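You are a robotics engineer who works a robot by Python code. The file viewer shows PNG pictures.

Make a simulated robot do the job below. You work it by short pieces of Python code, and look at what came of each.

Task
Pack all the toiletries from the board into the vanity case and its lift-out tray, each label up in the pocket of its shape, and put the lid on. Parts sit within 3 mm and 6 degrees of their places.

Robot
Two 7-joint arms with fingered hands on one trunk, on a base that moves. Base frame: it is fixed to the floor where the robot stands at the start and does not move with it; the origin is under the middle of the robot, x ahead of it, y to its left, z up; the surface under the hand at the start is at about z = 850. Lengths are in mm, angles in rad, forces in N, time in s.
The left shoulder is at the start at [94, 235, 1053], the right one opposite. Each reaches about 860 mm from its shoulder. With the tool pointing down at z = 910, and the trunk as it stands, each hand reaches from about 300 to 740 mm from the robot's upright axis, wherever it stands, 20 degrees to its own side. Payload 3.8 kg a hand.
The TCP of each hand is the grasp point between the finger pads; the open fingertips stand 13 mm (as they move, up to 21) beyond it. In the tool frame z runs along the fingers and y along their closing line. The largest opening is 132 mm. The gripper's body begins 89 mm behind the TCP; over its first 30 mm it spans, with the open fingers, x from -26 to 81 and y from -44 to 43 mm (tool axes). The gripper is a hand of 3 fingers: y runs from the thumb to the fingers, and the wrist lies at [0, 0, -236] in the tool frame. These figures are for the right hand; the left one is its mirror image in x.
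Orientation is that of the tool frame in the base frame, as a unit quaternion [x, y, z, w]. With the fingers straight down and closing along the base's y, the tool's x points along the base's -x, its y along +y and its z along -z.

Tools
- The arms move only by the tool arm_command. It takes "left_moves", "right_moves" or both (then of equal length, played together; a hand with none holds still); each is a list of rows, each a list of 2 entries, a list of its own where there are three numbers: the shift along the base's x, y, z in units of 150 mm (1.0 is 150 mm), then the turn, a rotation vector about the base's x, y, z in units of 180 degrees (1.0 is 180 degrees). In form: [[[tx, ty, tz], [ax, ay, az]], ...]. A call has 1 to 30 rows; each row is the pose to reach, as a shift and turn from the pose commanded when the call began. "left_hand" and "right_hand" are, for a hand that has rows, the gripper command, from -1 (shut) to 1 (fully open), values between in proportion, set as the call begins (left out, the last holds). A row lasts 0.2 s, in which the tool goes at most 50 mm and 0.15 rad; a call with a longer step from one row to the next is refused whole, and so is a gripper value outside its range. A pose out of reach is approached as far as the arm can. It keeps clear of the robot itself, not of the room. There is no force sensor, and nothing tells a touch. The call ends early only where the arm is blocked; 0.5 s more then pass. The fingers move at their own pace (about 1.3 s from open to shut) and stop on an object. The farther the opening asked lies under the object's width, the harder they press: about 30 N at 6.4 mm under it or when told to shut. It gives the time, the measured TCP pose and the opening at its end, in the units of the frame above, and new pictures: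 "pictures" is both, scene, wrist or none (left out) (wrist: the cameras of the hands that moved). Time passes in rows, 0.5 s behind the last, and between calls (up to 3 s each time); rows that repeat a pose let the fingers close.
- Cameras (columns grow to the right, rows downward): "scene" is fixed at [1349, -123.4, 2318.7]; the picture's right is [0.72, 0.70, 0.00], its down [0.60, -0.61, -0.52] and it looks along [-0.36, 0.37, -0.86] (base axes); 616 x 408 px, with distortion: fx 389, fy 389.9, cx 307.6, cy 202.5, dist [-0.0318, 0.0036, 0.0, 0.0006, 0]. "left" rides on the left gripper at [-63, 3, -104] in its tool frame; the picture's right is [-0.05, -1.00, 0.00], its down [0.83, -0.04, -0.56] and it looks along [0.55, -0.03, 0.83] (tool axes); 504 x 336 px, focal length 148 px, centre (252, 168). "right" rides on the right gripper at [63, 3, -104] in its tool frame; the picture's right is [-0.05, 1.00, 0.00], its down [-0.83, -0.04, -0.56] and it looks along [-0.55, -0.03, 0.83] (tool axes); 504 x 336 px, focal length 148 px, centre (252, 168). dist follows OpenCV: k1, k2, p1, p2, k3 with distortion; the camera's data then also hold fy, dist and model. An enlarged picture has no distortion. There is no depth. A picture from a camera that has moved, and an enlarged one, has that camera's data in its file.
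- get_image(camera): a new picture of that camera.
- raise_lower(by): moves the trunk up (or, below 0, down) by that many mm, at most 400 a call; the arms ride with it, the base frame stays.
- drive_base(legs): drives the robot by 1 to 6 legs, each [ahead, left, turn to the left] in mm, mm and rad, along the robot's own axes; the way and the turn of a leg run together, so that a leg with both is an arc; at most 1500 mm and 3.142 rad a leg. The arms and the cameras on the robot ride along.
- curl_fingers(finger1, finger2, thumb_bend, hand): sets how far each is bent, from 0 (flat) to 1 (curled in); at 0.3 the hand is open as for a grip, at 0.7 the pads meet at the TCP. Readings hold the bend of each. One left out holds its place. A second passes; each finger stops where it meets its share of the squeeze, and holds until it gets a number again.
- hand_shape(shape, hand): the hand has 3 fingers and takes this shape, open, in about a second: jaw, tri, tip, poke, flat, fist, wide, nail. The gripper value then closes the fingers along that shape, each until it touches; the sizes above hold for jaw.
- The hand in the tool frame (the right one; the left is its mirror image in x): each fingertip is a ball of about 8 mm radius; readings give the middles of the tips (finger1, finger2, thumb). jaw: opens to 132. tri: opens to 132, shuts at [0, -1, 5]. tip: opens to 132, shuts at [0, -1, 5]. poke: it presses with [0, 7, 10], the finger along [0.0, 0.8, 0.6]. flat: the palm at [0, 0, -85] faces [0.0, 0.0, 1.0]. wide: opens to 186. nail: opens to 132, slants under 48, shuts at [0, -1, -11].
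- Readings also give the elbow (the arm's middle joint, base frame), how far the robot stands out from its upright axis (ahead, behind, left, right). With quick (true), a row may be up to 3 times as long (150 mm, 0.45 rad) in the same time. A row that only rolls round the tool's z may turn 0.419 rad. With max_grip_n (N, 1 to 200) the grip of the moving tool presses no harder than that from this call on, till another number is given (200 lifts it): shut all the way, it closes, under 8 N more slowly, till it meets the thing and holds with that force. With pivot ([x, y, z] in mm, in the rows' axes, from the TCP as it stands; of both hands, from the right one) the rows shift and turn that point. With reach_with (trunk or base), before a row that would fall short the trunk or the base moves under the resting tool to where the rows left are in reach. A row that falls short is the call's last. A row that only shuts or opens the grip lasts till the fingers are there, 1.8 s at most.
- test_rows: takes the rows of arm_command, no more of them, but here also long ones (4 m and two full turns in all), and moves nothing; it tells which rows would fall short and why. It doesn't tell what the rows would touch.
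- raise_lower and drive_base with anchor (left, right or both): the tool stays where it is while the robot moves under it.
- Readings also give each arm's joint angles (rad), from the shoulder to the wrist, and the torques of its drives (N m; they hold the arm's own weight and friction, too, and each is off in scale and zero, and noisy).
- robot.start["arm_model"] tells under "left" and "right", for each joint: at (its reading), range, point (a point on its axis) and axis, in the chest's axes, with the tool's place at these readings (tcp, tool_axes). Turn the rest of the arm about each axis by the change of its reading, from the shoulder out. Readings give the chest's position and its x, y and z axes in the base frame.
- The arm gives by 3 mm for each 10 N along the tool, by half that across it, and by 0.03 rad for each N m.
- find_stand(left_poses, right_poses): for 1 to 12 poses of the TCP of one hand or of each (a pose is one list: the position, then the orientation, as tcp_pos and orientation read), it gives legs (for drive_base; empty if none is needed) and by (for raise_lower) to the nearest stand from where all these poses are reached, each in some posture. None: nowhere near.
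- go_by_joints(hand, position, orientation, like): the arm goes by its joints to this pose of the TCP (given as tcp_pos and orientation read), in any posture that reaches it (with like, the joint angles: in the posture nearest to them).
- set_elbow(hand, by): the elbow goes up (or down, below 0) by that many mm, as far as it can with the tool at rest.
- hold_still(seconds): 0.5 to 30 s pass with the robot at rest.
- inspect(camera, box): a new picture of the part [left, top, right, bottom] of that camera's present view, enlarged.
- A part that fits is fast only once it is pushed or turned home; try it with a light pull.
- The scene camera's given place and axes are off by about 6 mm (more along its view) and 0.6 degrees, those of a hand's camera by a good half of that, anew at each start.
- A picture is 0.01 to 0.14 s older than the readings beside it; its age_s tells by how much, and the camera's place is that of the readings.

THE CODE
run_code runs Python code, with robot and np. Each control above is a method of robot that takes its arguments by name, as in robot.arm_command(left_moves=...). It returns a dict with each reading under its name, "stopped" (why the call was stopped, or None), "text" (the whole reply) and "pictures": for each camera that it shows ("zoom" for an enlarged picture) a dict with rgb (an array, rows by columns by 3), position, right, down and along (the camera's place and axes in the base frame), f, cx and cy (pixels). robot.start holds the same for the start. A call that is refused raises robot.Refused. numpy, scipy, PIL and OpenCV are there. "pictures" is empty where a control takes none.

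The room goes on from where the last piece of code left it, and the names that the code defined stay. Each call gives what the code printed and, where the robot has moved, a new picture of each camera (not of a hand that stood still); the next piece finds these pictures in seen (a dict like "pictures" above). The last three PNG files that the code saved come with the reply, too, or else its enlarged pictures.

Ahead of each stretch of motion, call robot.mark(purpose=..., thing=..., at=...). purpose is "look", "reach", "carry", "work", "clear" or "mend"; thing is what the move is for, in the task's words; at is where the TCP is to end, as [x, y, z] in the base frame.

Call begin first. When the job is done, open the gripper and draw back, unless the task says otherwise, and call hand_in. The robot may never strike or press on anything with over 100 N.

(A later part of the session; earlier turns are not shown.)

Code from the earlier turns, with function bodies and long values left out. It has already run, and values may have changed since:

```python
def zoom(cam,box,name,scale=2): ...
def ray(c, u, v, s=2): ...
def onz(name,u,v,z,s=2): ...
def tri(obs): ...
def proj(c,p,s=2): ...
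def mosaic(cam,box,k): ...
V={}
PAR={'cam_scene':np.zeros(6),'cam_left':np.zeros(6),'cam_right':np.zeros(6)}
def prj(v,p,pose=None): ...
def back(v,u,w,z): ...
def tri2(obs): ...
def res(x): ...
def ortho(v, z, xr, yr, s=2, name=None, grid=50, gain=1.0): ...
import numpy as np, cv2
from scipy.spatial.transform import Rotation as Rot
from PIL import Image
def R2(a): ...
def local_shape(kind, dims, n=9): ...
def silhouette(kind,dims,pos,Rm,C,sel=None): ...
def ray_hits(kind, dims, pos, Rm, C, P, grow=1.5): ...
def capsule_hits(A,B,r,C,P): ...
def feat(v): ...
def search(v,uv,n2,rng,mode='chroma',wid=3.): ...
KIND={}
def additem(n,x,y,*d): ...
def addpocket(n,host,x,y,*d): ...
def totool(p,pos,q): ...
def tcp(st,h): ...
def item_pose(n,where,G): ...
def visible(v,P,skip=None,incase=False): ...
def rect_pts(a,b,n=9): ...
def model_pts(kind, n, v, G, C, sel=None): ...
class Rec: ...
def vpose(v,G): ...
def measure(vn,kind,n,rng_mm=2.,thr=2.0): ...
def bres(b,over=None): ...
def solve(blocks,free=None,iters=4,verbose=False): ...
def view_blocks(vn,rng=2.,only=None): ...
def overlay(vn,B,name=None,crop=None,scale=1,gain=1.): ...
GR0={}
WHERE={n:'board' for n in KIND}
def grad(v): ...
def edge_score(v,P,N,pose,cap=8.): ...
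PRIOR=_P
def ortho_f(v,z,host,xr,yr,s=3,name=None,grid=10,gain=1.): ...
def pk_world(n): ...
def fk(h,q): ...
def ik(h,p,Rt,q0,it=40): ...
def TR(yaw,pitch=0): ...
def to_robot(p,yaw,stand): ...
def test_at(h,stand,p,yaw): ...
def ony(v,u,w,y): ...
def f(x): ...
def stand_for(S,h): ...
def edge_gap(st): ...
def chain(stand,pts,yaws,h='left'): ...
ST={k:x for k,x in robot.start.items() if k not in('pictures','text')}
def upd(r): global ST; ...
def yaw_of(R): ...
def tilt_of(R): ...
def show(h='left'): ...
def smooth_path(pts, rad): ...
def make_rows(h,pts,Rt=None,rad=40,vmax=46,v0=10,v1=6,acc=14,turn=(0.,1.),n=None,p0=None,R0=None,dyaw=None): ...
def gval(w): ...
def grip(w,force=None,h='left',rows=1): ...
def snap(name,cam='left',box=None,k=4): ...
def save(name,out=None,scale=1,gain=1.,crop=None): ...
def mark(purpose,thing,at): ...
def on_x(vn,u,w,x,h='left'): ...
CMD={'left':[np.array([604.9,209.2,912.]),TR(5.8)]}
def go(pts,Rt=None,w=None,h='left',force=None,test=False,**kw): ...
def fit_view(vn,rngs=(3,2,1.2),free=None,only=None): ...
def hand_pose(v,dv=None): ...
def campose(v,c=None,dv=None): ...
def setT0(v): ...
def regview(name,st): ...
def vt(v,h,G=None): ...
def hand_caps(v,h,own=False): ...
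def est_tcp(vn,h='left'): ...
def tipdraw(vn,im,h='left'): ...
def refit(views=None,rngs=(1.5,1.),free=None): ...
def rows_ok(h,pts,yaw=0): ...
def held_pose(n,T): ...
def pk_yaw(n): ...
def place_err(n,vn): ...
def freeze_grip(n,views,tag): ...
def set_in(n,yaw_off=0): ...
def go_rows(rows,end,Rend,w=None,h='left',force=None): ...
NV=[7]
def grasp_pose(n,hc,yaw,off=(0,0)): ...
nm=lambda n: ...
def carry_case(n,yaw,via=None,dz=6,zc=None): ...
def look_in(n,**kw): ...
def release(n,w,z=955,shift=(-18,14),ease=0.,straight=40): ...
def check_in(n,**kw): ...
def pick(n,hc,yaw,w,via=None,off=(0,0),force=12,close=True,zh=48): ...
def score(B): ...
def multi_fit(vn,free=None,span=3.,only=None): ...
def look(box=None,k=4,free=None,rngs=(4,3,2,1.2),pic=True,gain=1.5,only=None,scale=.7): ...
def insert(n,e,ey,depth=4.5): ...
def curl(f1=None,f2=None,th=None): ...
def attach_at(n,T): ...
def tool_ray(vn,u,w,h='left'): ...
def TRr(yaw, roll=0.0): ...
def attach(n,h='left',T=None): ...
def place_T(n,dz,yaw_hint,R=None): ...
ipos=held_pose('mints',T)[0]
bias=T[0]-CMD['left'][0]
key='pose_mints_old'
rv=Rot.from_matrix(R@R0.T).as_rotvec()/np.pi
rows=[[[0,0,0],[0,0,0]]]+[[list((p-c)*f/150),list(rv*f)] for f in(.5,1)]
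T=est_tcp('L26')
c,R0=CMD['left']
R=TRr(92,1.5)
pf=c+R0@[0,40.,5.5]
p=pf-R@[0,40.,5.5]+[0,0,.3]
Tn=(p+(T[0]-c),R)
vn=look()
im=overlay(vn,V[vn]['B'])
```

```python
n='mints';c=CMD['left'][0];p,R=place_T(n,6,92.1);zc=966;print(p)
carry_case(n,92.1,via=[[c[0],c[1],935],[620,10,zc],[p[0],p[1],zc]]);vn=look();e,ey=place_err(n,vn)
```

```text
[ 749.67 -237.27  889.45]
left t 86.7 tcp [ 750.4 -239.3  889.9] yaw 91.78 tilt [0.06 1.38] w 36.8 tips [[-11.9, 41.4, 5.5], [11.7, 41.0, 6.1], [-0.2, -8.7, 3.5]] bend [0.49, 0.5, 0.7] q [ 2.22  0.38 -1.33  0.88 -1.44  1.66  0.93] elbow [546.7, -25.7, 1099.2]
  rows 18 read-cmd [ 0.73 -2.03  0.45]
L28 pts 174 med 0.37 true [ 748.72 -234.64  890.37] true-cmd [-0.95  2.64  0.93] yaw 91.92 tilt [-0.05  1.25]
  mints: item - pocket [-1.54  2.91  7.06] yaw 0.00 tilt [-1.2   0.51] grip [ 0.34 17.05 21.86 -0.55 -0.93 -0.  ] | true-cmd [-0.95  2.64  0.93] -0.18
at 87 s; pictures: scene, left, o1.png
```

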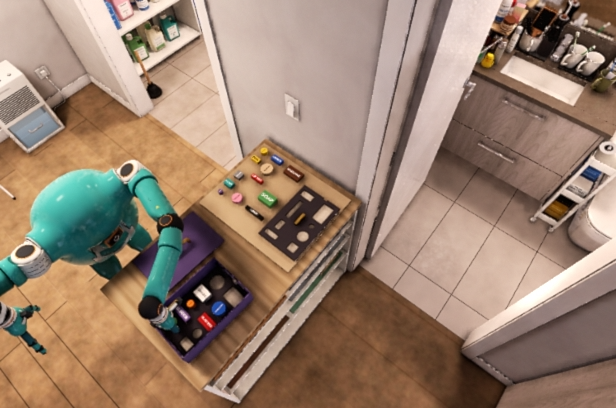

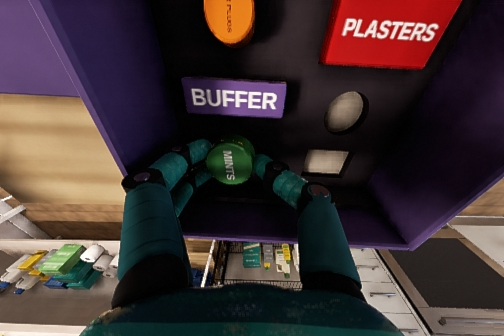

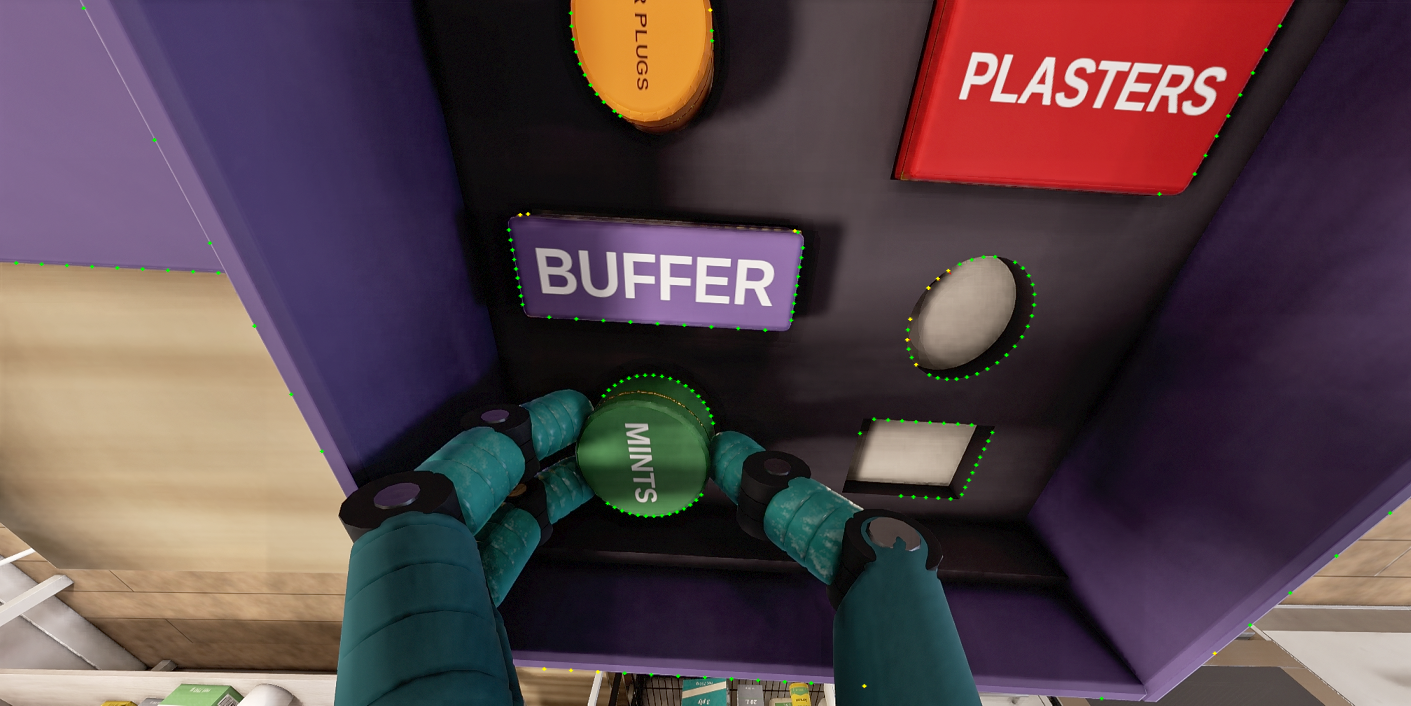

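```python
insert(n,e,ey,depth=3.8);e,ey=look_in(n)
```

```text
left t 88.0 tcp [ 751.9 -241.4  880.4] yaw 91.78 tilt [-0.1   1.38] w 37.4 tips [[-12.0, 41.6, 5.6], [10.8, 41.3, 5.5], [-0.2, -9.2, 3.9]] bend [0.49, 0.5, 0.7] q [ 2.2   0.36 -1.34  0.86 -1.45  1.64  0.92] elbow [548.5, -30.2, 1097.4]
  rows 4 read-cmd [ 0.69 -1.22  1.82]
  mints: item - pocket [-0.07  0.14 -3.22] yaw 0.00 tilt [-2.08  0.64] grip [ 0.43 17.17 21.88 -0.65 -1.72  0.  ] | true-cmd [-0.95  2.9   1.54] -0.15
at 88 s; pictures: scene, left, o1.png
```

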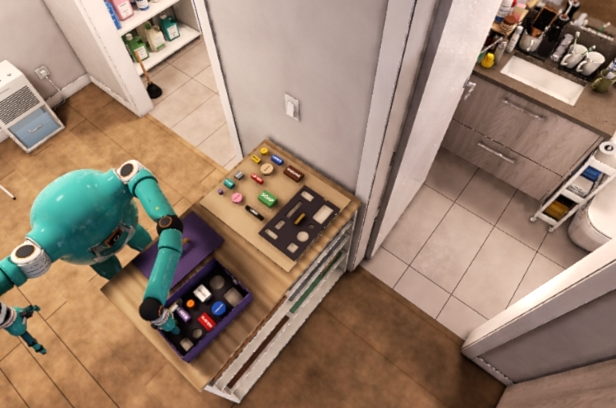

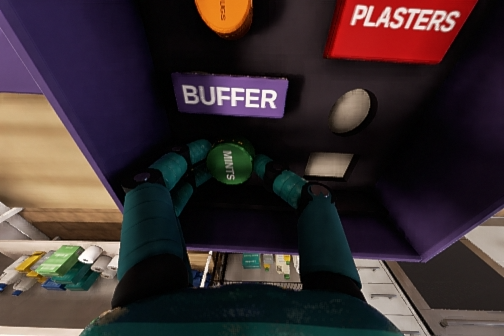

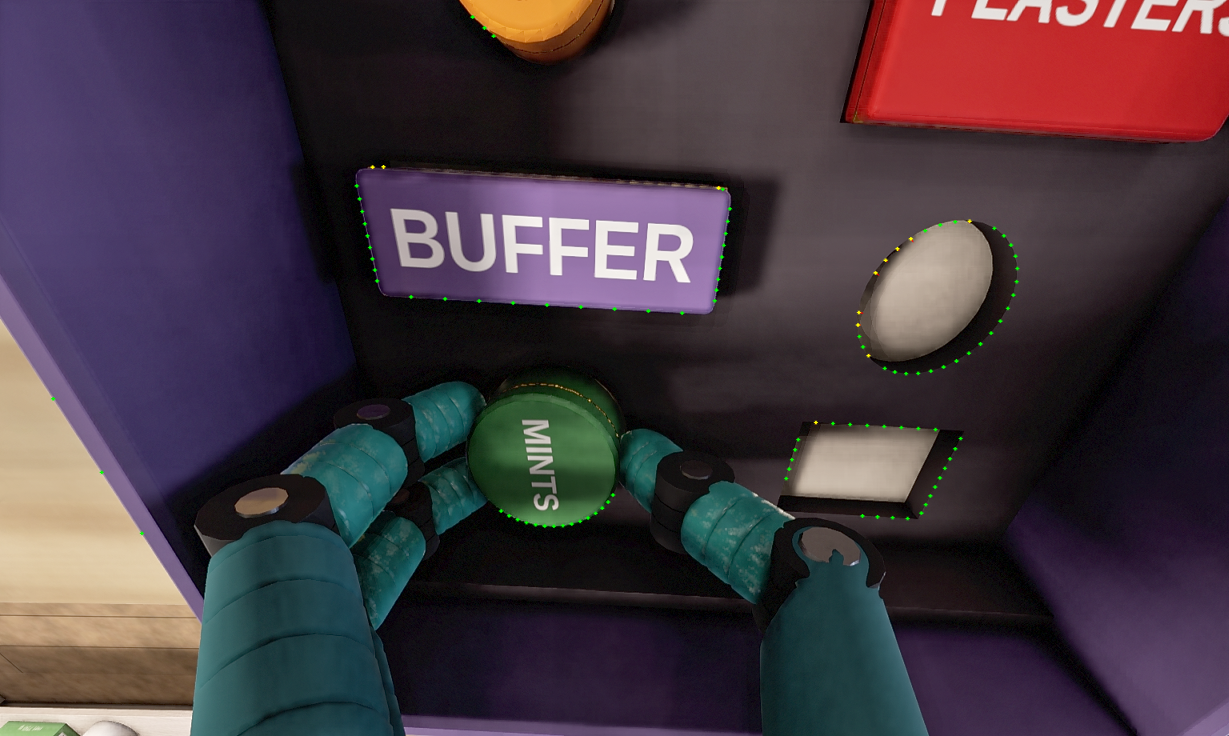

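```python
def release_curl(n,f,th,z=958,shift=(0,20),straight=45,side=(0,0)):
    c,R=CMD['left'];up=np.array([c[0]+shift[0],c[1]+shift[1],z]);mark('clear',nm(n),up)
    curl(f,f,th);set_in(n)
    go([c+[side[0],side[1],straight+15],up],R,rad=15,v0=7,v1=14)
release_curl('mints',.475,.64,shift=(-5,22));vn=check_in('mints',pic=False);overlay(vn,V[vn]['B'],'o2',scale=.6,gain=1.5)
PB=np.array([-.8,-1.,-.4]);n='soap'
pick(n,21.5,95.8,126,via=[[690,60,968]],off=(0,-24),close=False)
vn=look();T=est_tcp(vn);print('item in tool',(np.array([*PAR['pose_'+n][:2],PAR['zb'][0]])-T[0])@T[1])
```

```text
left t 89.3 tcp [ 752.8 -240.4  881.7] yaw 91.78 tilt [0.06 1.22] w 50.5 tips [[-12.0, 46.6, 4.3], [12.5, 45.7, 5.5], [-0.8, -17.8, 5.4]] bend [0.47, 0.47, 0.66] q [ 2.2   0.36 -1.34  0.86 -1.45  1.64  0.92] elbow [546.8, -28.1, 1098.7]
left t 90.7 tcp [ 746.3 -217.6  958. ] yaw 91.78 tilt [-0.1   1.38] w 51.7 tips [[-12.0, 46.6, 4.3], [12.5, 45.7, 5.5], [-0.2, -18.2, 3.8]] bend [0.47, 0.47, 0.64] q [ 2.31  0.44 -1.29  0.87 -1.39  1.77  0.9 ] elbow [543.3, -15.9, 1135.8]
  rows 5 read-cmd [0.09 0.58 0.  ]
L30 pts 252 med 0.45 true [ 745.33 -214.89  958.13] true-cmd [-0.88  3.28  0.13] yaw 91.91 tilt [-0.15  1.23]
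   mints in pocket offset [1.13 0.02] yaw 0.002603286423452034 resid [0.41]
left t 94.8 tcp [566.2 366.5 882.1] yaw 95.84 tilt [0.24 0.09] w 128.2 tips [[-11.5, 70.7, 5.0], [11.9, 71.3, 5.1], [0.0, -72.7, 5.0]] bend [0.32, 0.32, 0.31] q [ 1.68  1.88 -1.27  1.49 -1.3   1.49  0.05] elbow [268.2, 323.2, 1133.1]
  rows 18 read-cmd [ 1.2  -1.62  1.49]
L31 pts 324 med 0.63 true [564.78 367.18 881.92] true-cmd [-0.22 -0.94  1.31] yaw 95.80 tilt [0.16 0.13]
item in tool [ -1.74 -25.27  27.07]
at 95 s; pictures: scene, left, o2.png, o1.png
```

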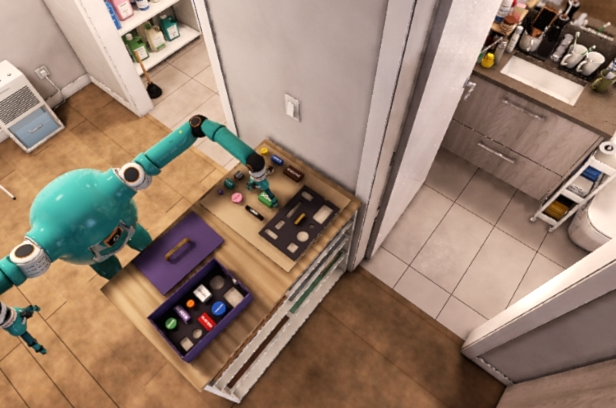

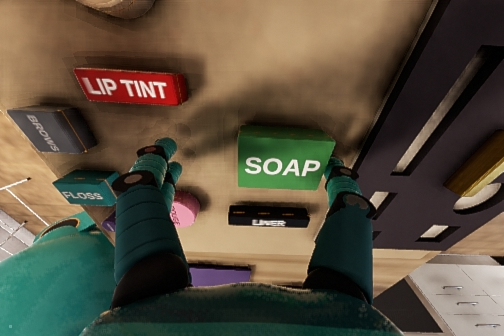

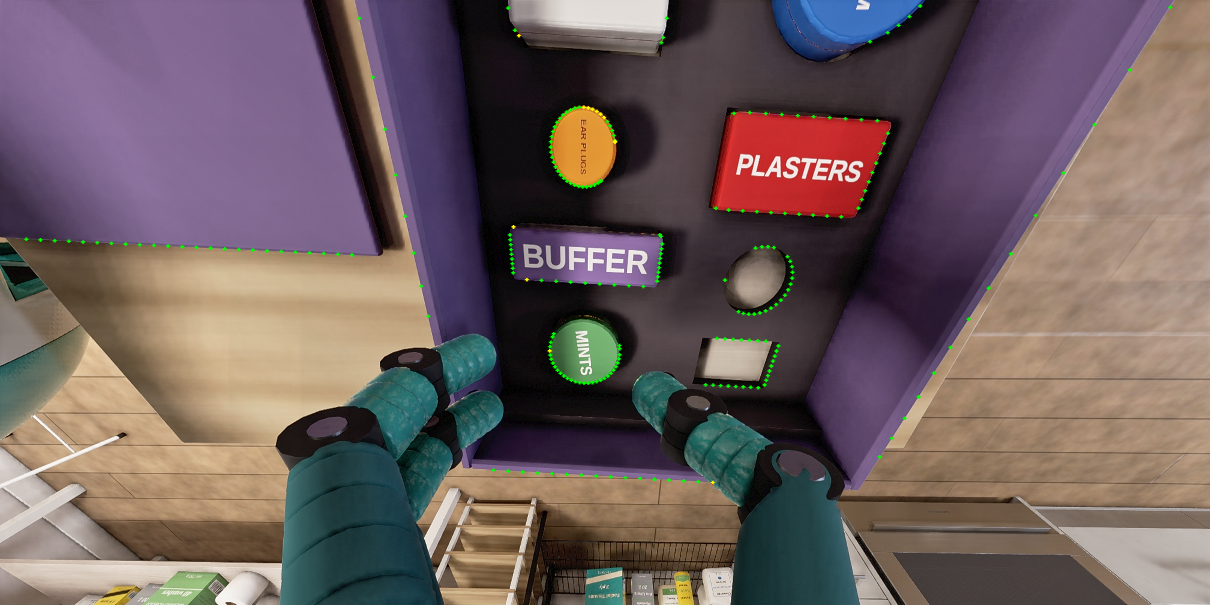

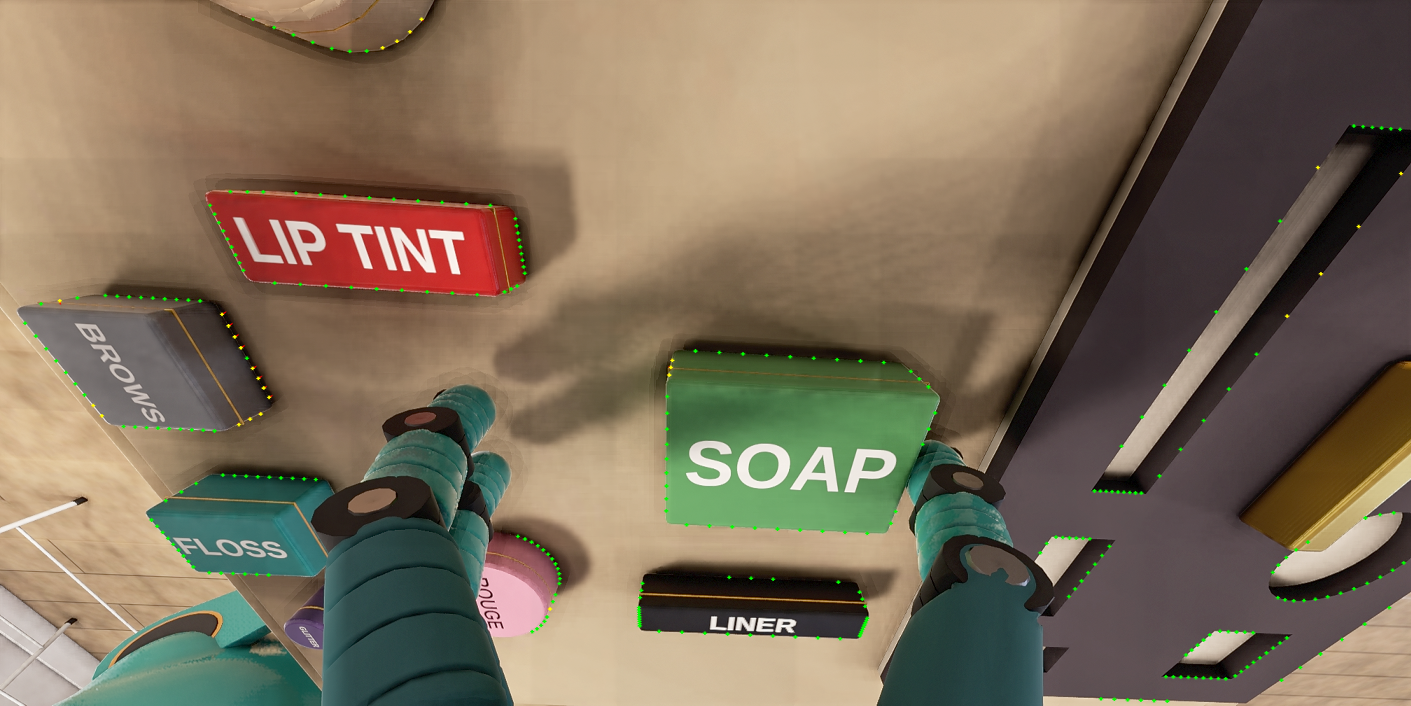

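```python
curl(.65,.65,.35);attach('soap',T=T);vn=look();print(PAR['grip_soap'])
im=overlay(vn,V[vn]['B']);tipdraw(vn,im);Image.fromarray(im[400:1000,500:1700]).save('o1.png')
```

```text
left t 96.1 tcp [566.3 366.6 882. ] yaw 95.84 tilt [0.24 0.09] w 93.4 tips [[-11.8, 39.9, 9.6], [12.7, 40.2, 9.7], [0.1, -67.5, 3.3]] bend [0.5, 0.5, 0.37] q [ 1.68  1.88 -1.27  1.49 -1.3   1.49  0.05] elbow [268.2, 323.2, 1133.1]
attach soap [ -1.74 -13.73  27.07   0.     0.     0.  ]
L32 pts 308 med 0.63 true [564.72 367.21 882.12] true-cmd [-0.28 -0.91  1.52] yaw 95.84 tilt [0.15 0.03]
[ -1.99 -15.43  27.44  -0.54   0.29  -0.48]
at 96 s; pictures: scene, left, o1.png
```

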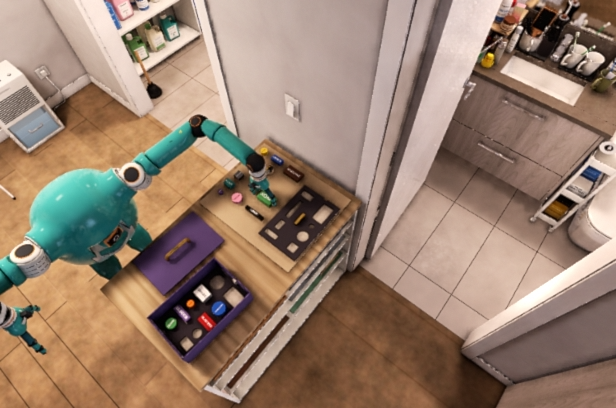

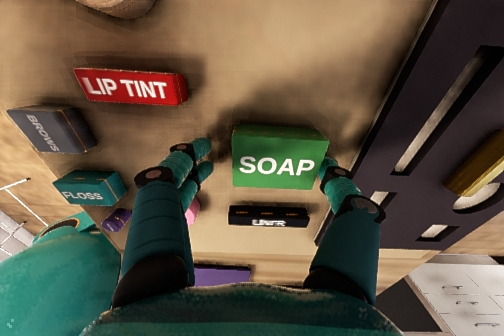

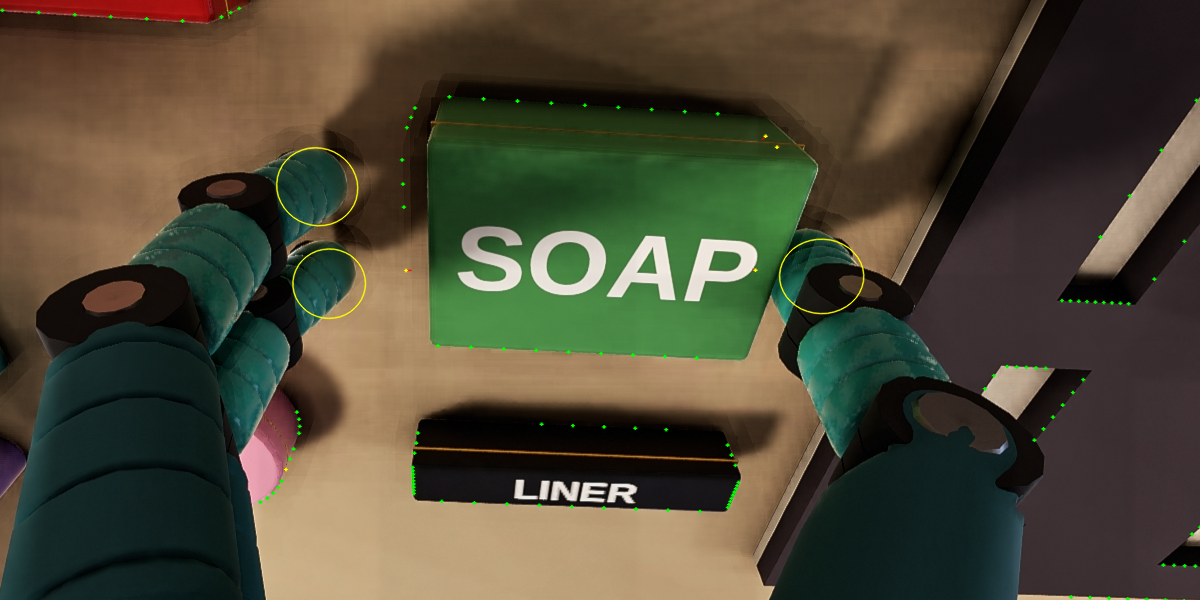

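```python
V[vn]['where']['soap']=None
curl(.635,.635,.35);WHERE['soap']='board';attach('soap',T=T);vn=look();print(PAR['grip_soap'])
im=overlay(vn,V[vn]['B']);tipdraw(vn,im);Image.fromarray(im[400:1000,500:1700]).save('o1.png')
```

```text
left t 97.4 tcp [566.2 366.6 881.9] yaw 95.84 tilt [0.24 0.09] w 78.7 tips [[-11.6, 20.8, 5.0], [11.8, 20.2, 5.1], [0.2, -72.6, 2.6]] bend [0.63, 0.62, 0.36] q [ 1.68  1.88 -1.27  1.49 -1.3   1.49  0.05] elbow [268.2, 323.2, 1133.1]
attach soap [ -1.74 -26.05  27.07   0.     0.     0.  ]
L33 pts 309 med 0.55 true [564.57 367.14 882.03] true-cmd [-0.43 -0.98  1.42] yaw 95.83 tilt [0.15 0.03]
[ -2.35 -23.65  27.04   0.62  -0.28  -0.17]
at 97 s; pictures: scene, left, o1.png
```

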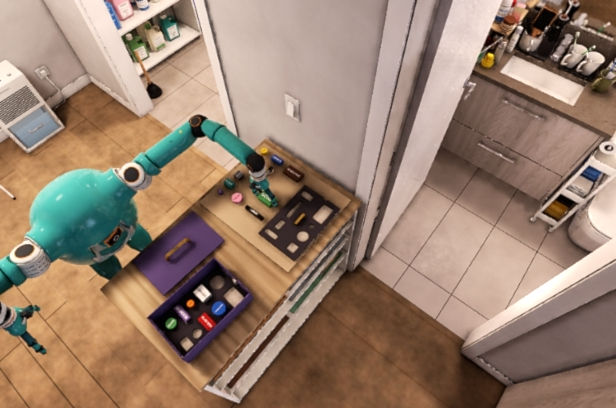

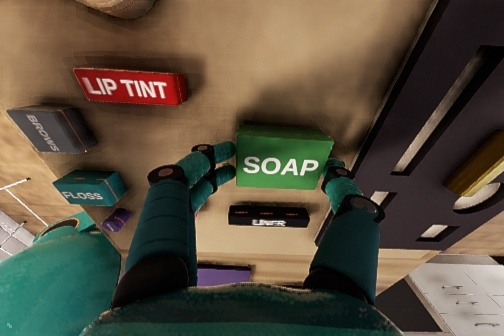

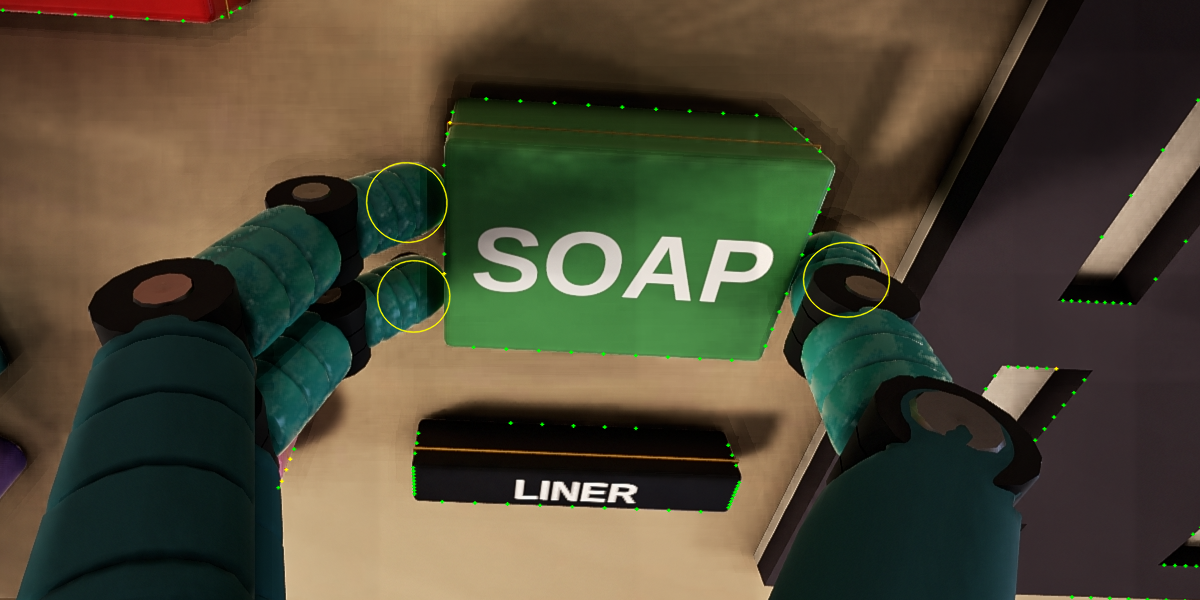

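```python
def ortho_tool(vn,x,yr,zr,s=6,gain=1.8):
    v=V[vn];p,R=vt(v,'left');ys=yr[0]-np.arange(int((yr[0]-yr[1])*s))/s;zs=zr[0]+np.arange(int((zr[1]-zr[0])*s))/s
    Zz,Y=np.meshgrid(zs,ys,indexing='ij');uv=prj(v,np.stack([np.full_like(Y,x),Y,Zz],-1)@R.T+p).astype(np.float32)
    im=cv2.remap(v['rgb'],uv[...,0],uv[...,1],cv2.INTER_CUBIC);im=(255*(im/255.)**(1/gain)).astype(np.uint8)
    for y in range(int(yr[1]),int(yr[0])+1,5):
        c_=int((yr[0]-y)*s);cv2.line(im,(c_,0),(c_,im.shape[0] if y%10==0 else 10),(255,255,0),1)
        if y%10==0: cv2.putText(im,str(y),(c_+2,22),0,.4,(255,255,0),1)
    for z in range(int(zr[0]),int(zr[1])+1,10):
        r_=int((z-zr[0])*s);cv2.line(im,(0,r_),(10,r_),(255,255,0),1);cv2.putText(im,str(z),(12,r_+4),0,.4,(255,255,0),1)
    return im
ims=[ortho_tool(k,0,(-30,-90),(-60,40)) for k in('L33','L32','L31','L24')]
Image.fromarray(np.hstack(ims)).save('o1.png')
V['S33']=mosaic('scene',[225,170,295,220],6);regview('S33',ST);save('S33',scale=2.5,gain=1.3)
```

```text
at 97 s; pictures: o1.png, S33.png
```

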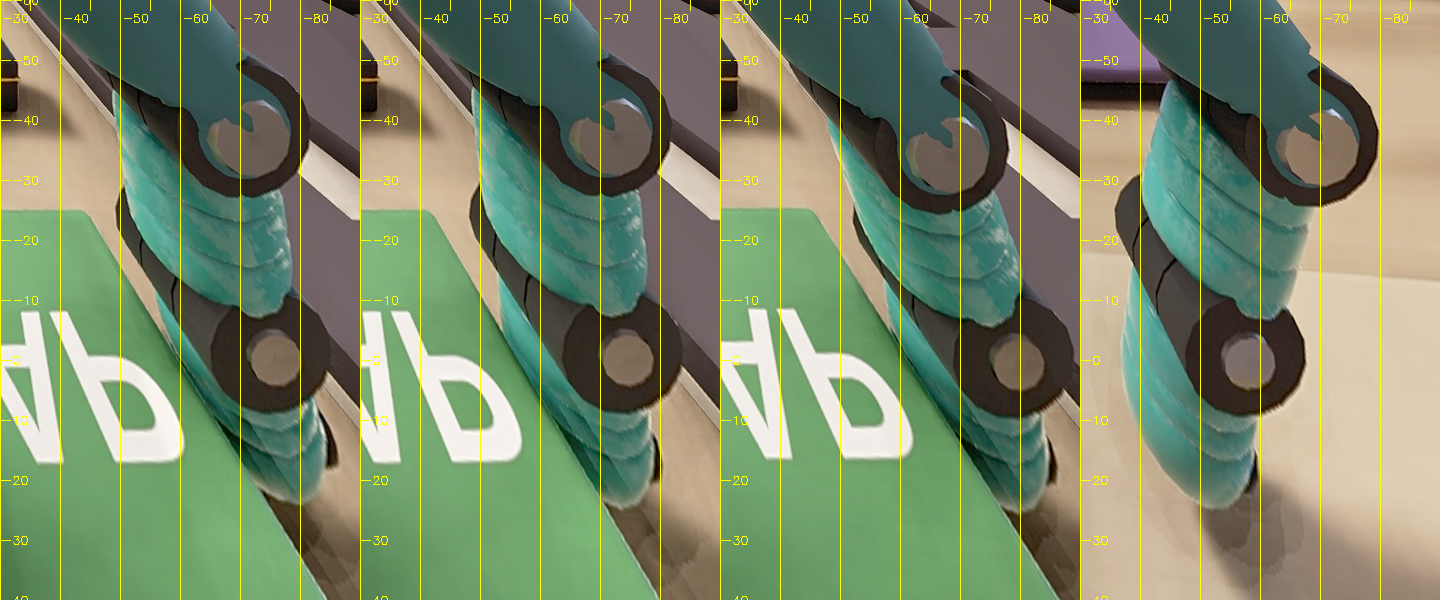

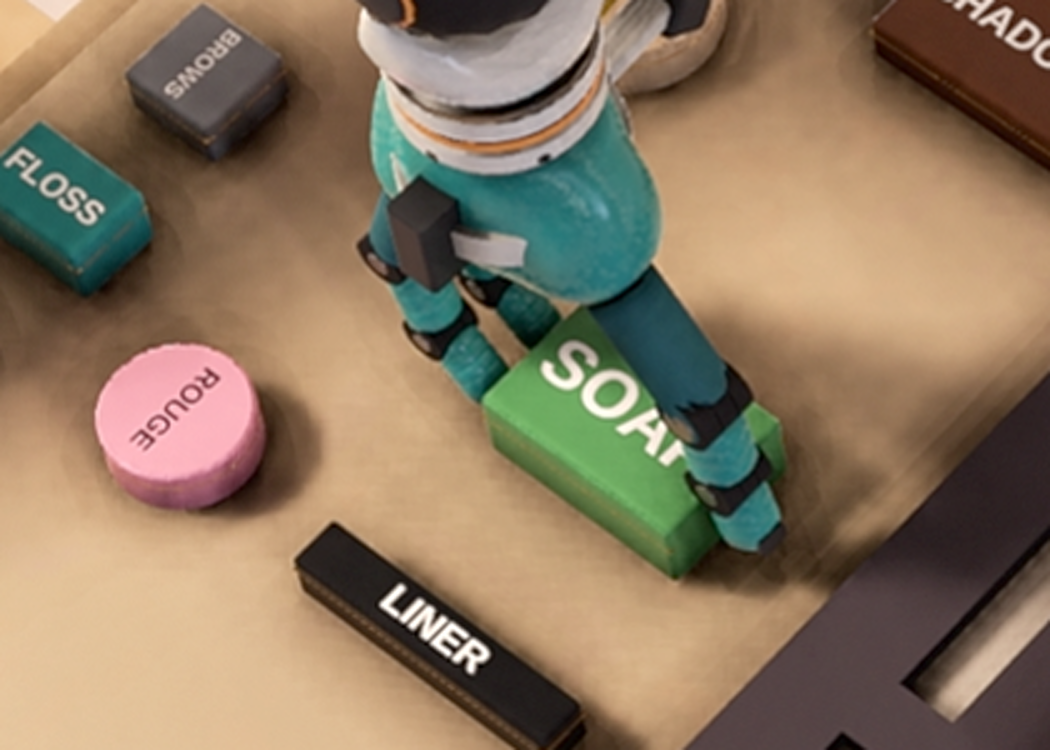

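```python
mark('mend','soap',CMD['left'][0])
curl(.592,.592,.396)
```

```text
left t 98.7 tcp [566.1 366.5 882. ] yaw 95.84 tilt [0.24 0.09] w 76.2 tips [[-11.7, 24.3, 4.7], [12.4, 24.6, 5.6], [-0.2, -65.7, 5.3]] bend [0.6, 0.6, 0.38] q [ 1.68  1.88 -1.27  1.49 -1.3   1.49  0.05] elbow [268.2, 323.2, 1133.1]
at 99 s; pictures: scene
```

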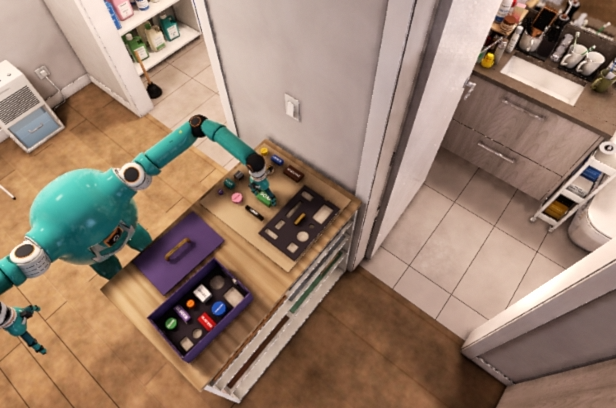

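```python
freeze_grip('soap',['L33'],'a');PAR['grip_soap'][1]=-19.7;PRIOR['grip_soap']=(PAR['grip_soap'].copy(),[2,3,1,2,2,2])
vn=look(pic=False);print(PAR['grip_soap'])
im=overlay(vn,V[vn]['B']);tipdraw(vn,im);Image.fromarray(im[400:1000,500:1700]).save('o1.png')
Image.fromarray(np.hstack([ortho_tool(k,0,(-30,-90),(-60,40)) for k in('L33',vn)])).save('o2.png')
```

```text
L34 pts 310 med 0.57 true [564.7  367.09 881.96] true-cmd [-0.3  -1.03  1.35] yaw 95.82 tilt [0.14 0.05]
[ -2.34 -18.18  26.98   0.78  -0.1   -0.09]
at 99 s; pictures: o1.png, o2.png
```

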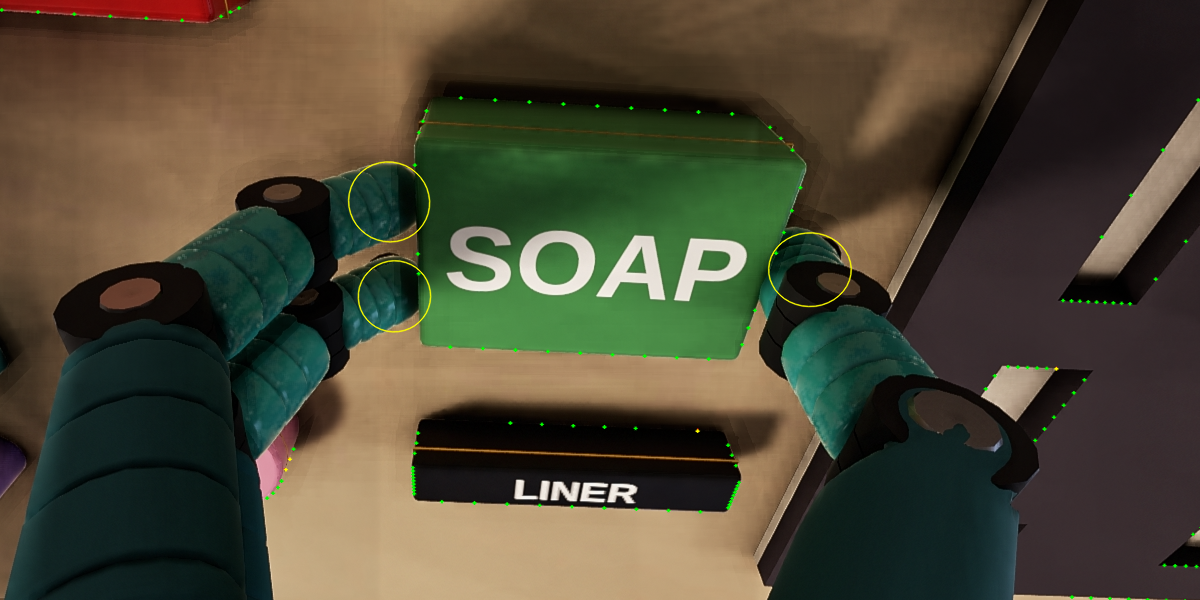

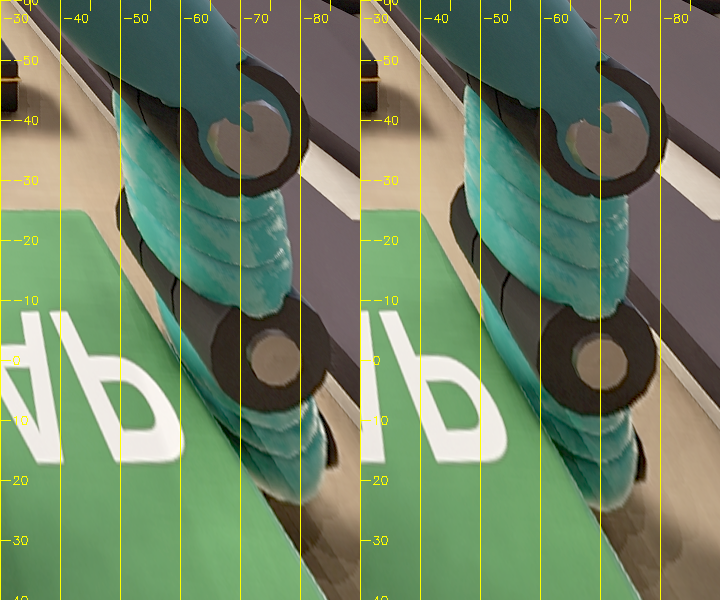

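```python
n='soap';c=CMD['left'][0];p,R=place_T(n,6,92.1);p=p+[-7,-1,0];zc=974;print(p)
freeze_grip(n,[vn],'p');PRIOR['grip_'+n]=(PAR['grip_'+n].copy(),[1.5,1.5,1,2,2,2])
mark('carry',n,p+[7,0,-11])
go([[c[0],c[1],945],[720,130,zc],[p[0],p[1],zc],p],R,rad=[40,80,38],turn=(.1,.7),v0=6,vmax=40);vn=look();e,ey=place_err(n,vn)
Image.fromarray(ortho_tool(vn,0,(-30,-100),(-60,40))).save('o2.png')
```

```text
[792.55 -14.03 894.81]
left t 102.6 tcp [792.2 -16.3 894.8] yaw 92.27 tilt [-0.01  0.32] w 74.6 tips [[-12.0, 25.3, 6.4], [11.7, 25.5, 6.7], [-0.3, -62.5, 3.5]] bend [0.59, 0.59, 0.4] q [ 2.08  0.81 -1.28  1.01 -1.5   1.68  0.62] elbow [530.0, 120.2, 1097.9]
  rows 17 read-cmd [-0.35 -2.27 -0.01]
L35 pts 142 med 0.48 true [790.77 -13.4  894.54] true-cmd [-1.78  0.63 -0.27] yaw 92.36 tilt [0.05 0.24]
  soap: item - pocket [-8.24  0.7   5.64] yaw -0.24 tilt [ 0.42 -0.33] grip [ -3.3  -18.89  27.     0.28   0.16  -0.49] | true-cmd [-1.78  0.63 -0.27] 0.16
at 103 s; pictures: scene, left, o1.png, o2.png
```

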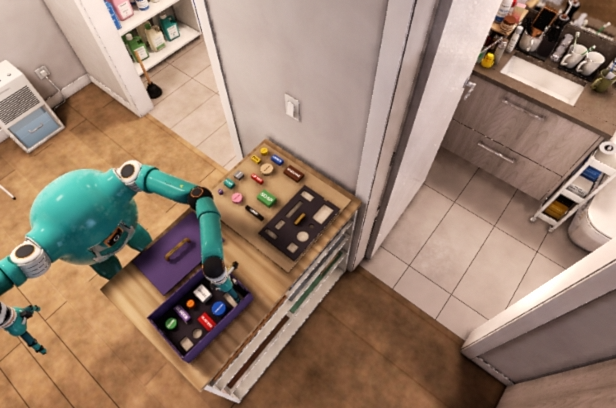

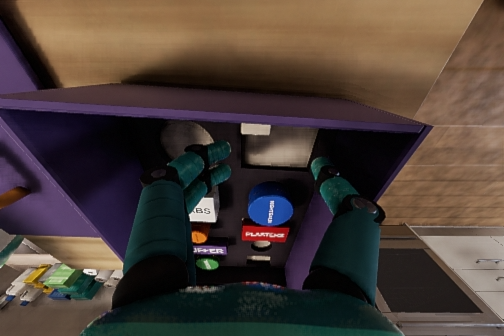

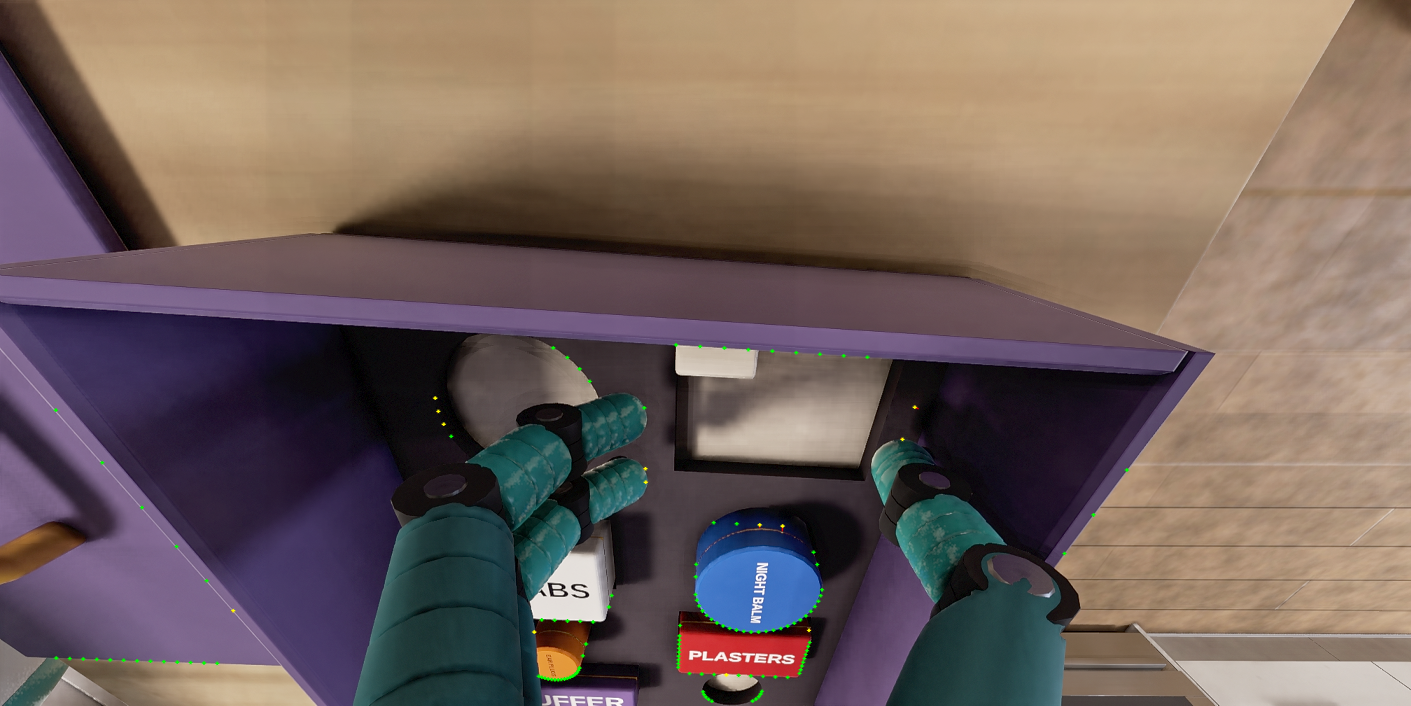

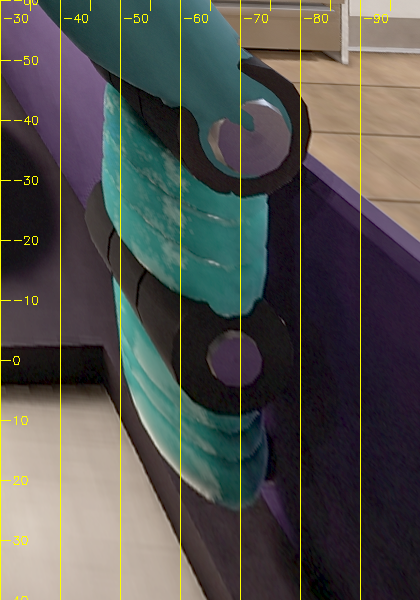

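```python
V[vn]['where']['soap']=None;WHERE['soap']=None
snap('S35','scene',[110,135,365,385],6);save('S35',scale=.9)
```

```text
at 103 s; pictures: S35.png
```

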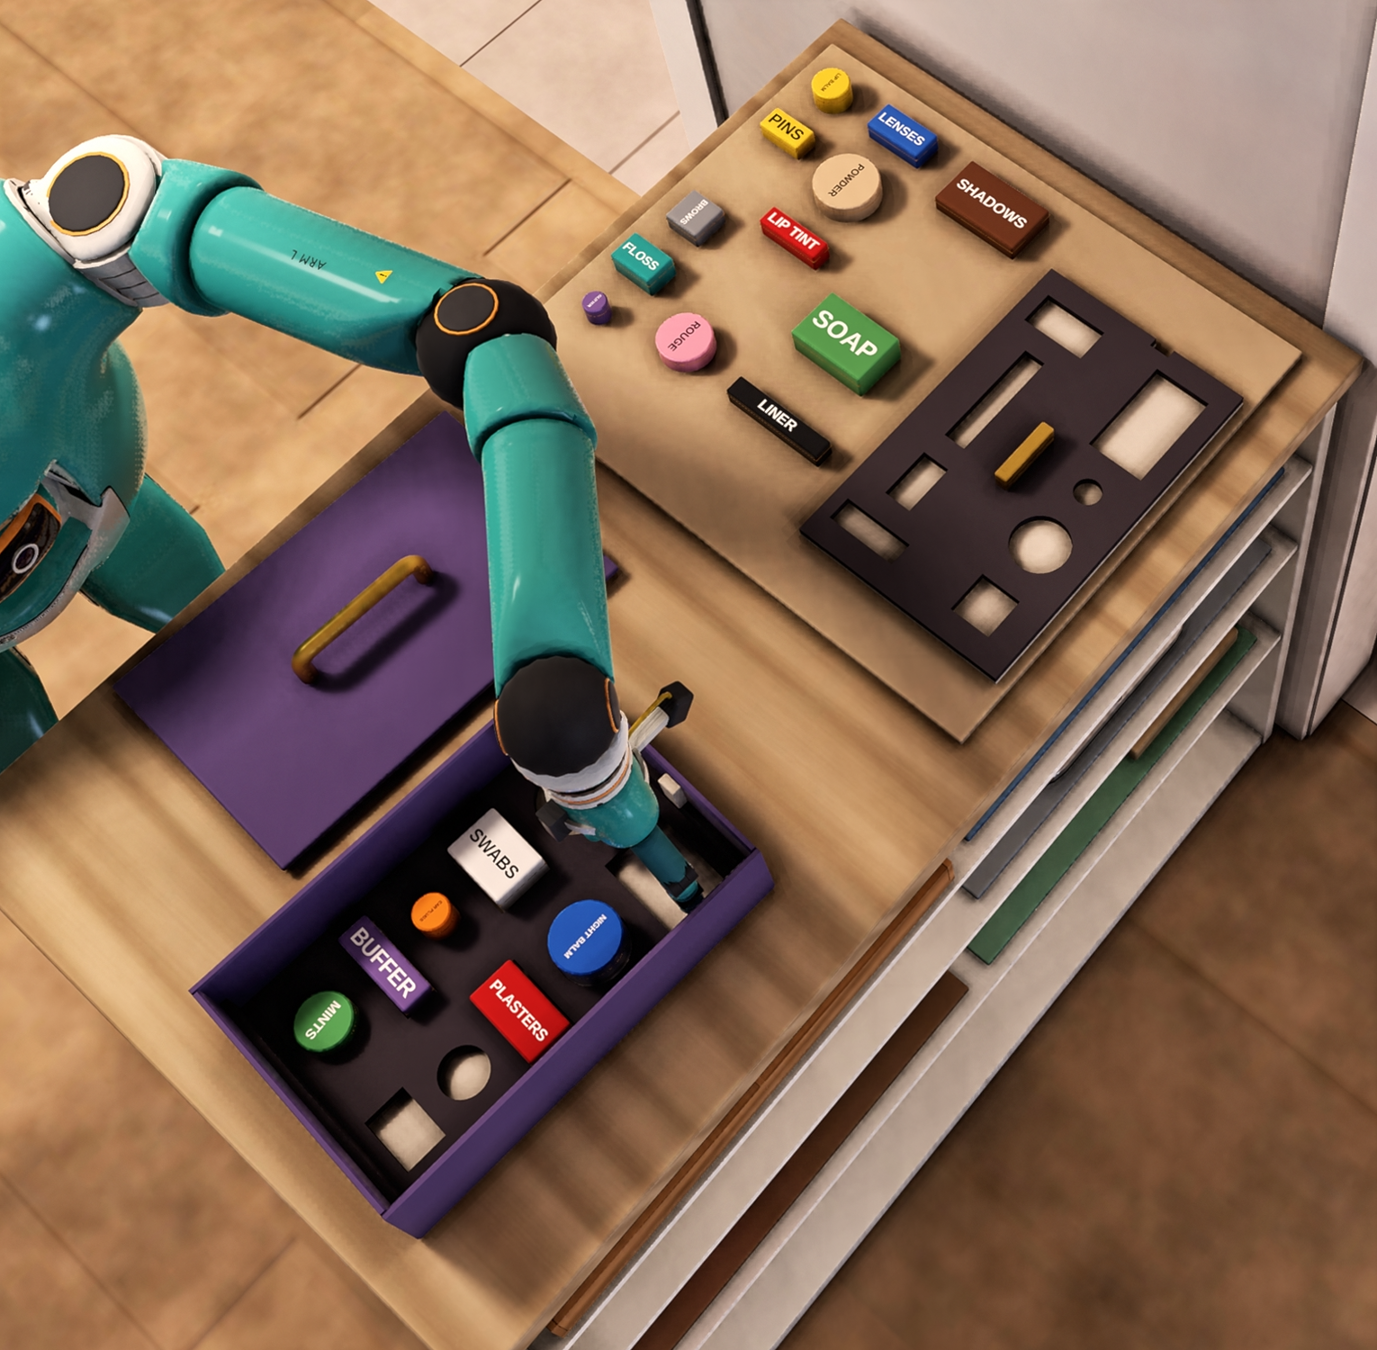

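```python
def moved(n):
    key='pose_%s_old%d'%(n,NV[0]);PAR[key]=PAR['pose_'+n].copy();PRIOR[key]=PRIOR['pose_'+n]
    for k in V: V[k].setdefault('alias',{}).setdefault('pose_'+n,key)
moved('soap');del V['S35']['alias']['pose_soap']
PAR['pose_soap'][:2]+=[-7,-.7];PRIOR['pose_soap']=(PAR['pose_soap'].copy(),[5,5,3]);WHERE['soap']='board';V['S35']['where']['soap']='board'
for rng in(3,2,1.2):
    B=view_blocks('S35',rng,only=['soap']);solve(B,lambda k:k=='pose_soap')
print(PAR['pose_soap'],[np.median(np.abs(bres(b))) for b in B if b['kind']=='item'])
n='soap';PB=np.array([.2,.8,-1.]);c=CMD['left'][0]
p,R=grasp_pose(n,21.,PAR['pose_soap'][2]+90);p=p+PB;mark('mend',n,p)
go([[c[0]-3,c[1],965],[700,150,962],p+[0,0,48],p],R,w=88,rad=[30,80,32],turn=(.2,.8))
grip(0,force=16);attach(n);vn=look();print(PAR['grip_'+n])
```

```text
[585.28 370.5    5.61] [np.float64(0.12219269918159469)]
left t 106.0 tcp [584.3 370.1 879.3] yaw 95.27 tilt [0.24 0.09] w 85.4 tips [[-12.1, 51.7, 5.1], [11.9, 52.8, 4.9], [0.2, -53.5, 3.3]] bend [0.43, 0.43, 0.45] q [ 1.68  1.81 -1.24  1.41 -1.32  1.52  0.03] elbow [292.2, 321.1, 1124.0]
  rows 15 read-cmd [-1.18 -1.2  -0.21]
left t 107.3 tcp [584.7 370.  879.7] yaw 95.27 tilt [ 0.25 -0.07] w 69.2 tips [[-11.6, 40.9, 5.2], [11.5, 40.8, 5.2], [0.6, -44.9, 3.6]] bend [0.5, 0.5, 0.48] q [ 1.68  1.81 -1.24  1.41 -1.32  1.52  0.03] elbow [292.2, 321.1, 1124.0]
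attach soap [-0.45 -2.03 24.89  0.    0.    0.  ]
L36 pts 304 med 0.60 true [584.58 369.16 879.55] true-cmd [-0.9  -2.14  0.05] yaw 95.37 tilt [0.31 0.03]
[-1.25 -1.97 24.85  0.72 -0.16  0.34]
at 107 s; pictures: scene, left, o1.png
```

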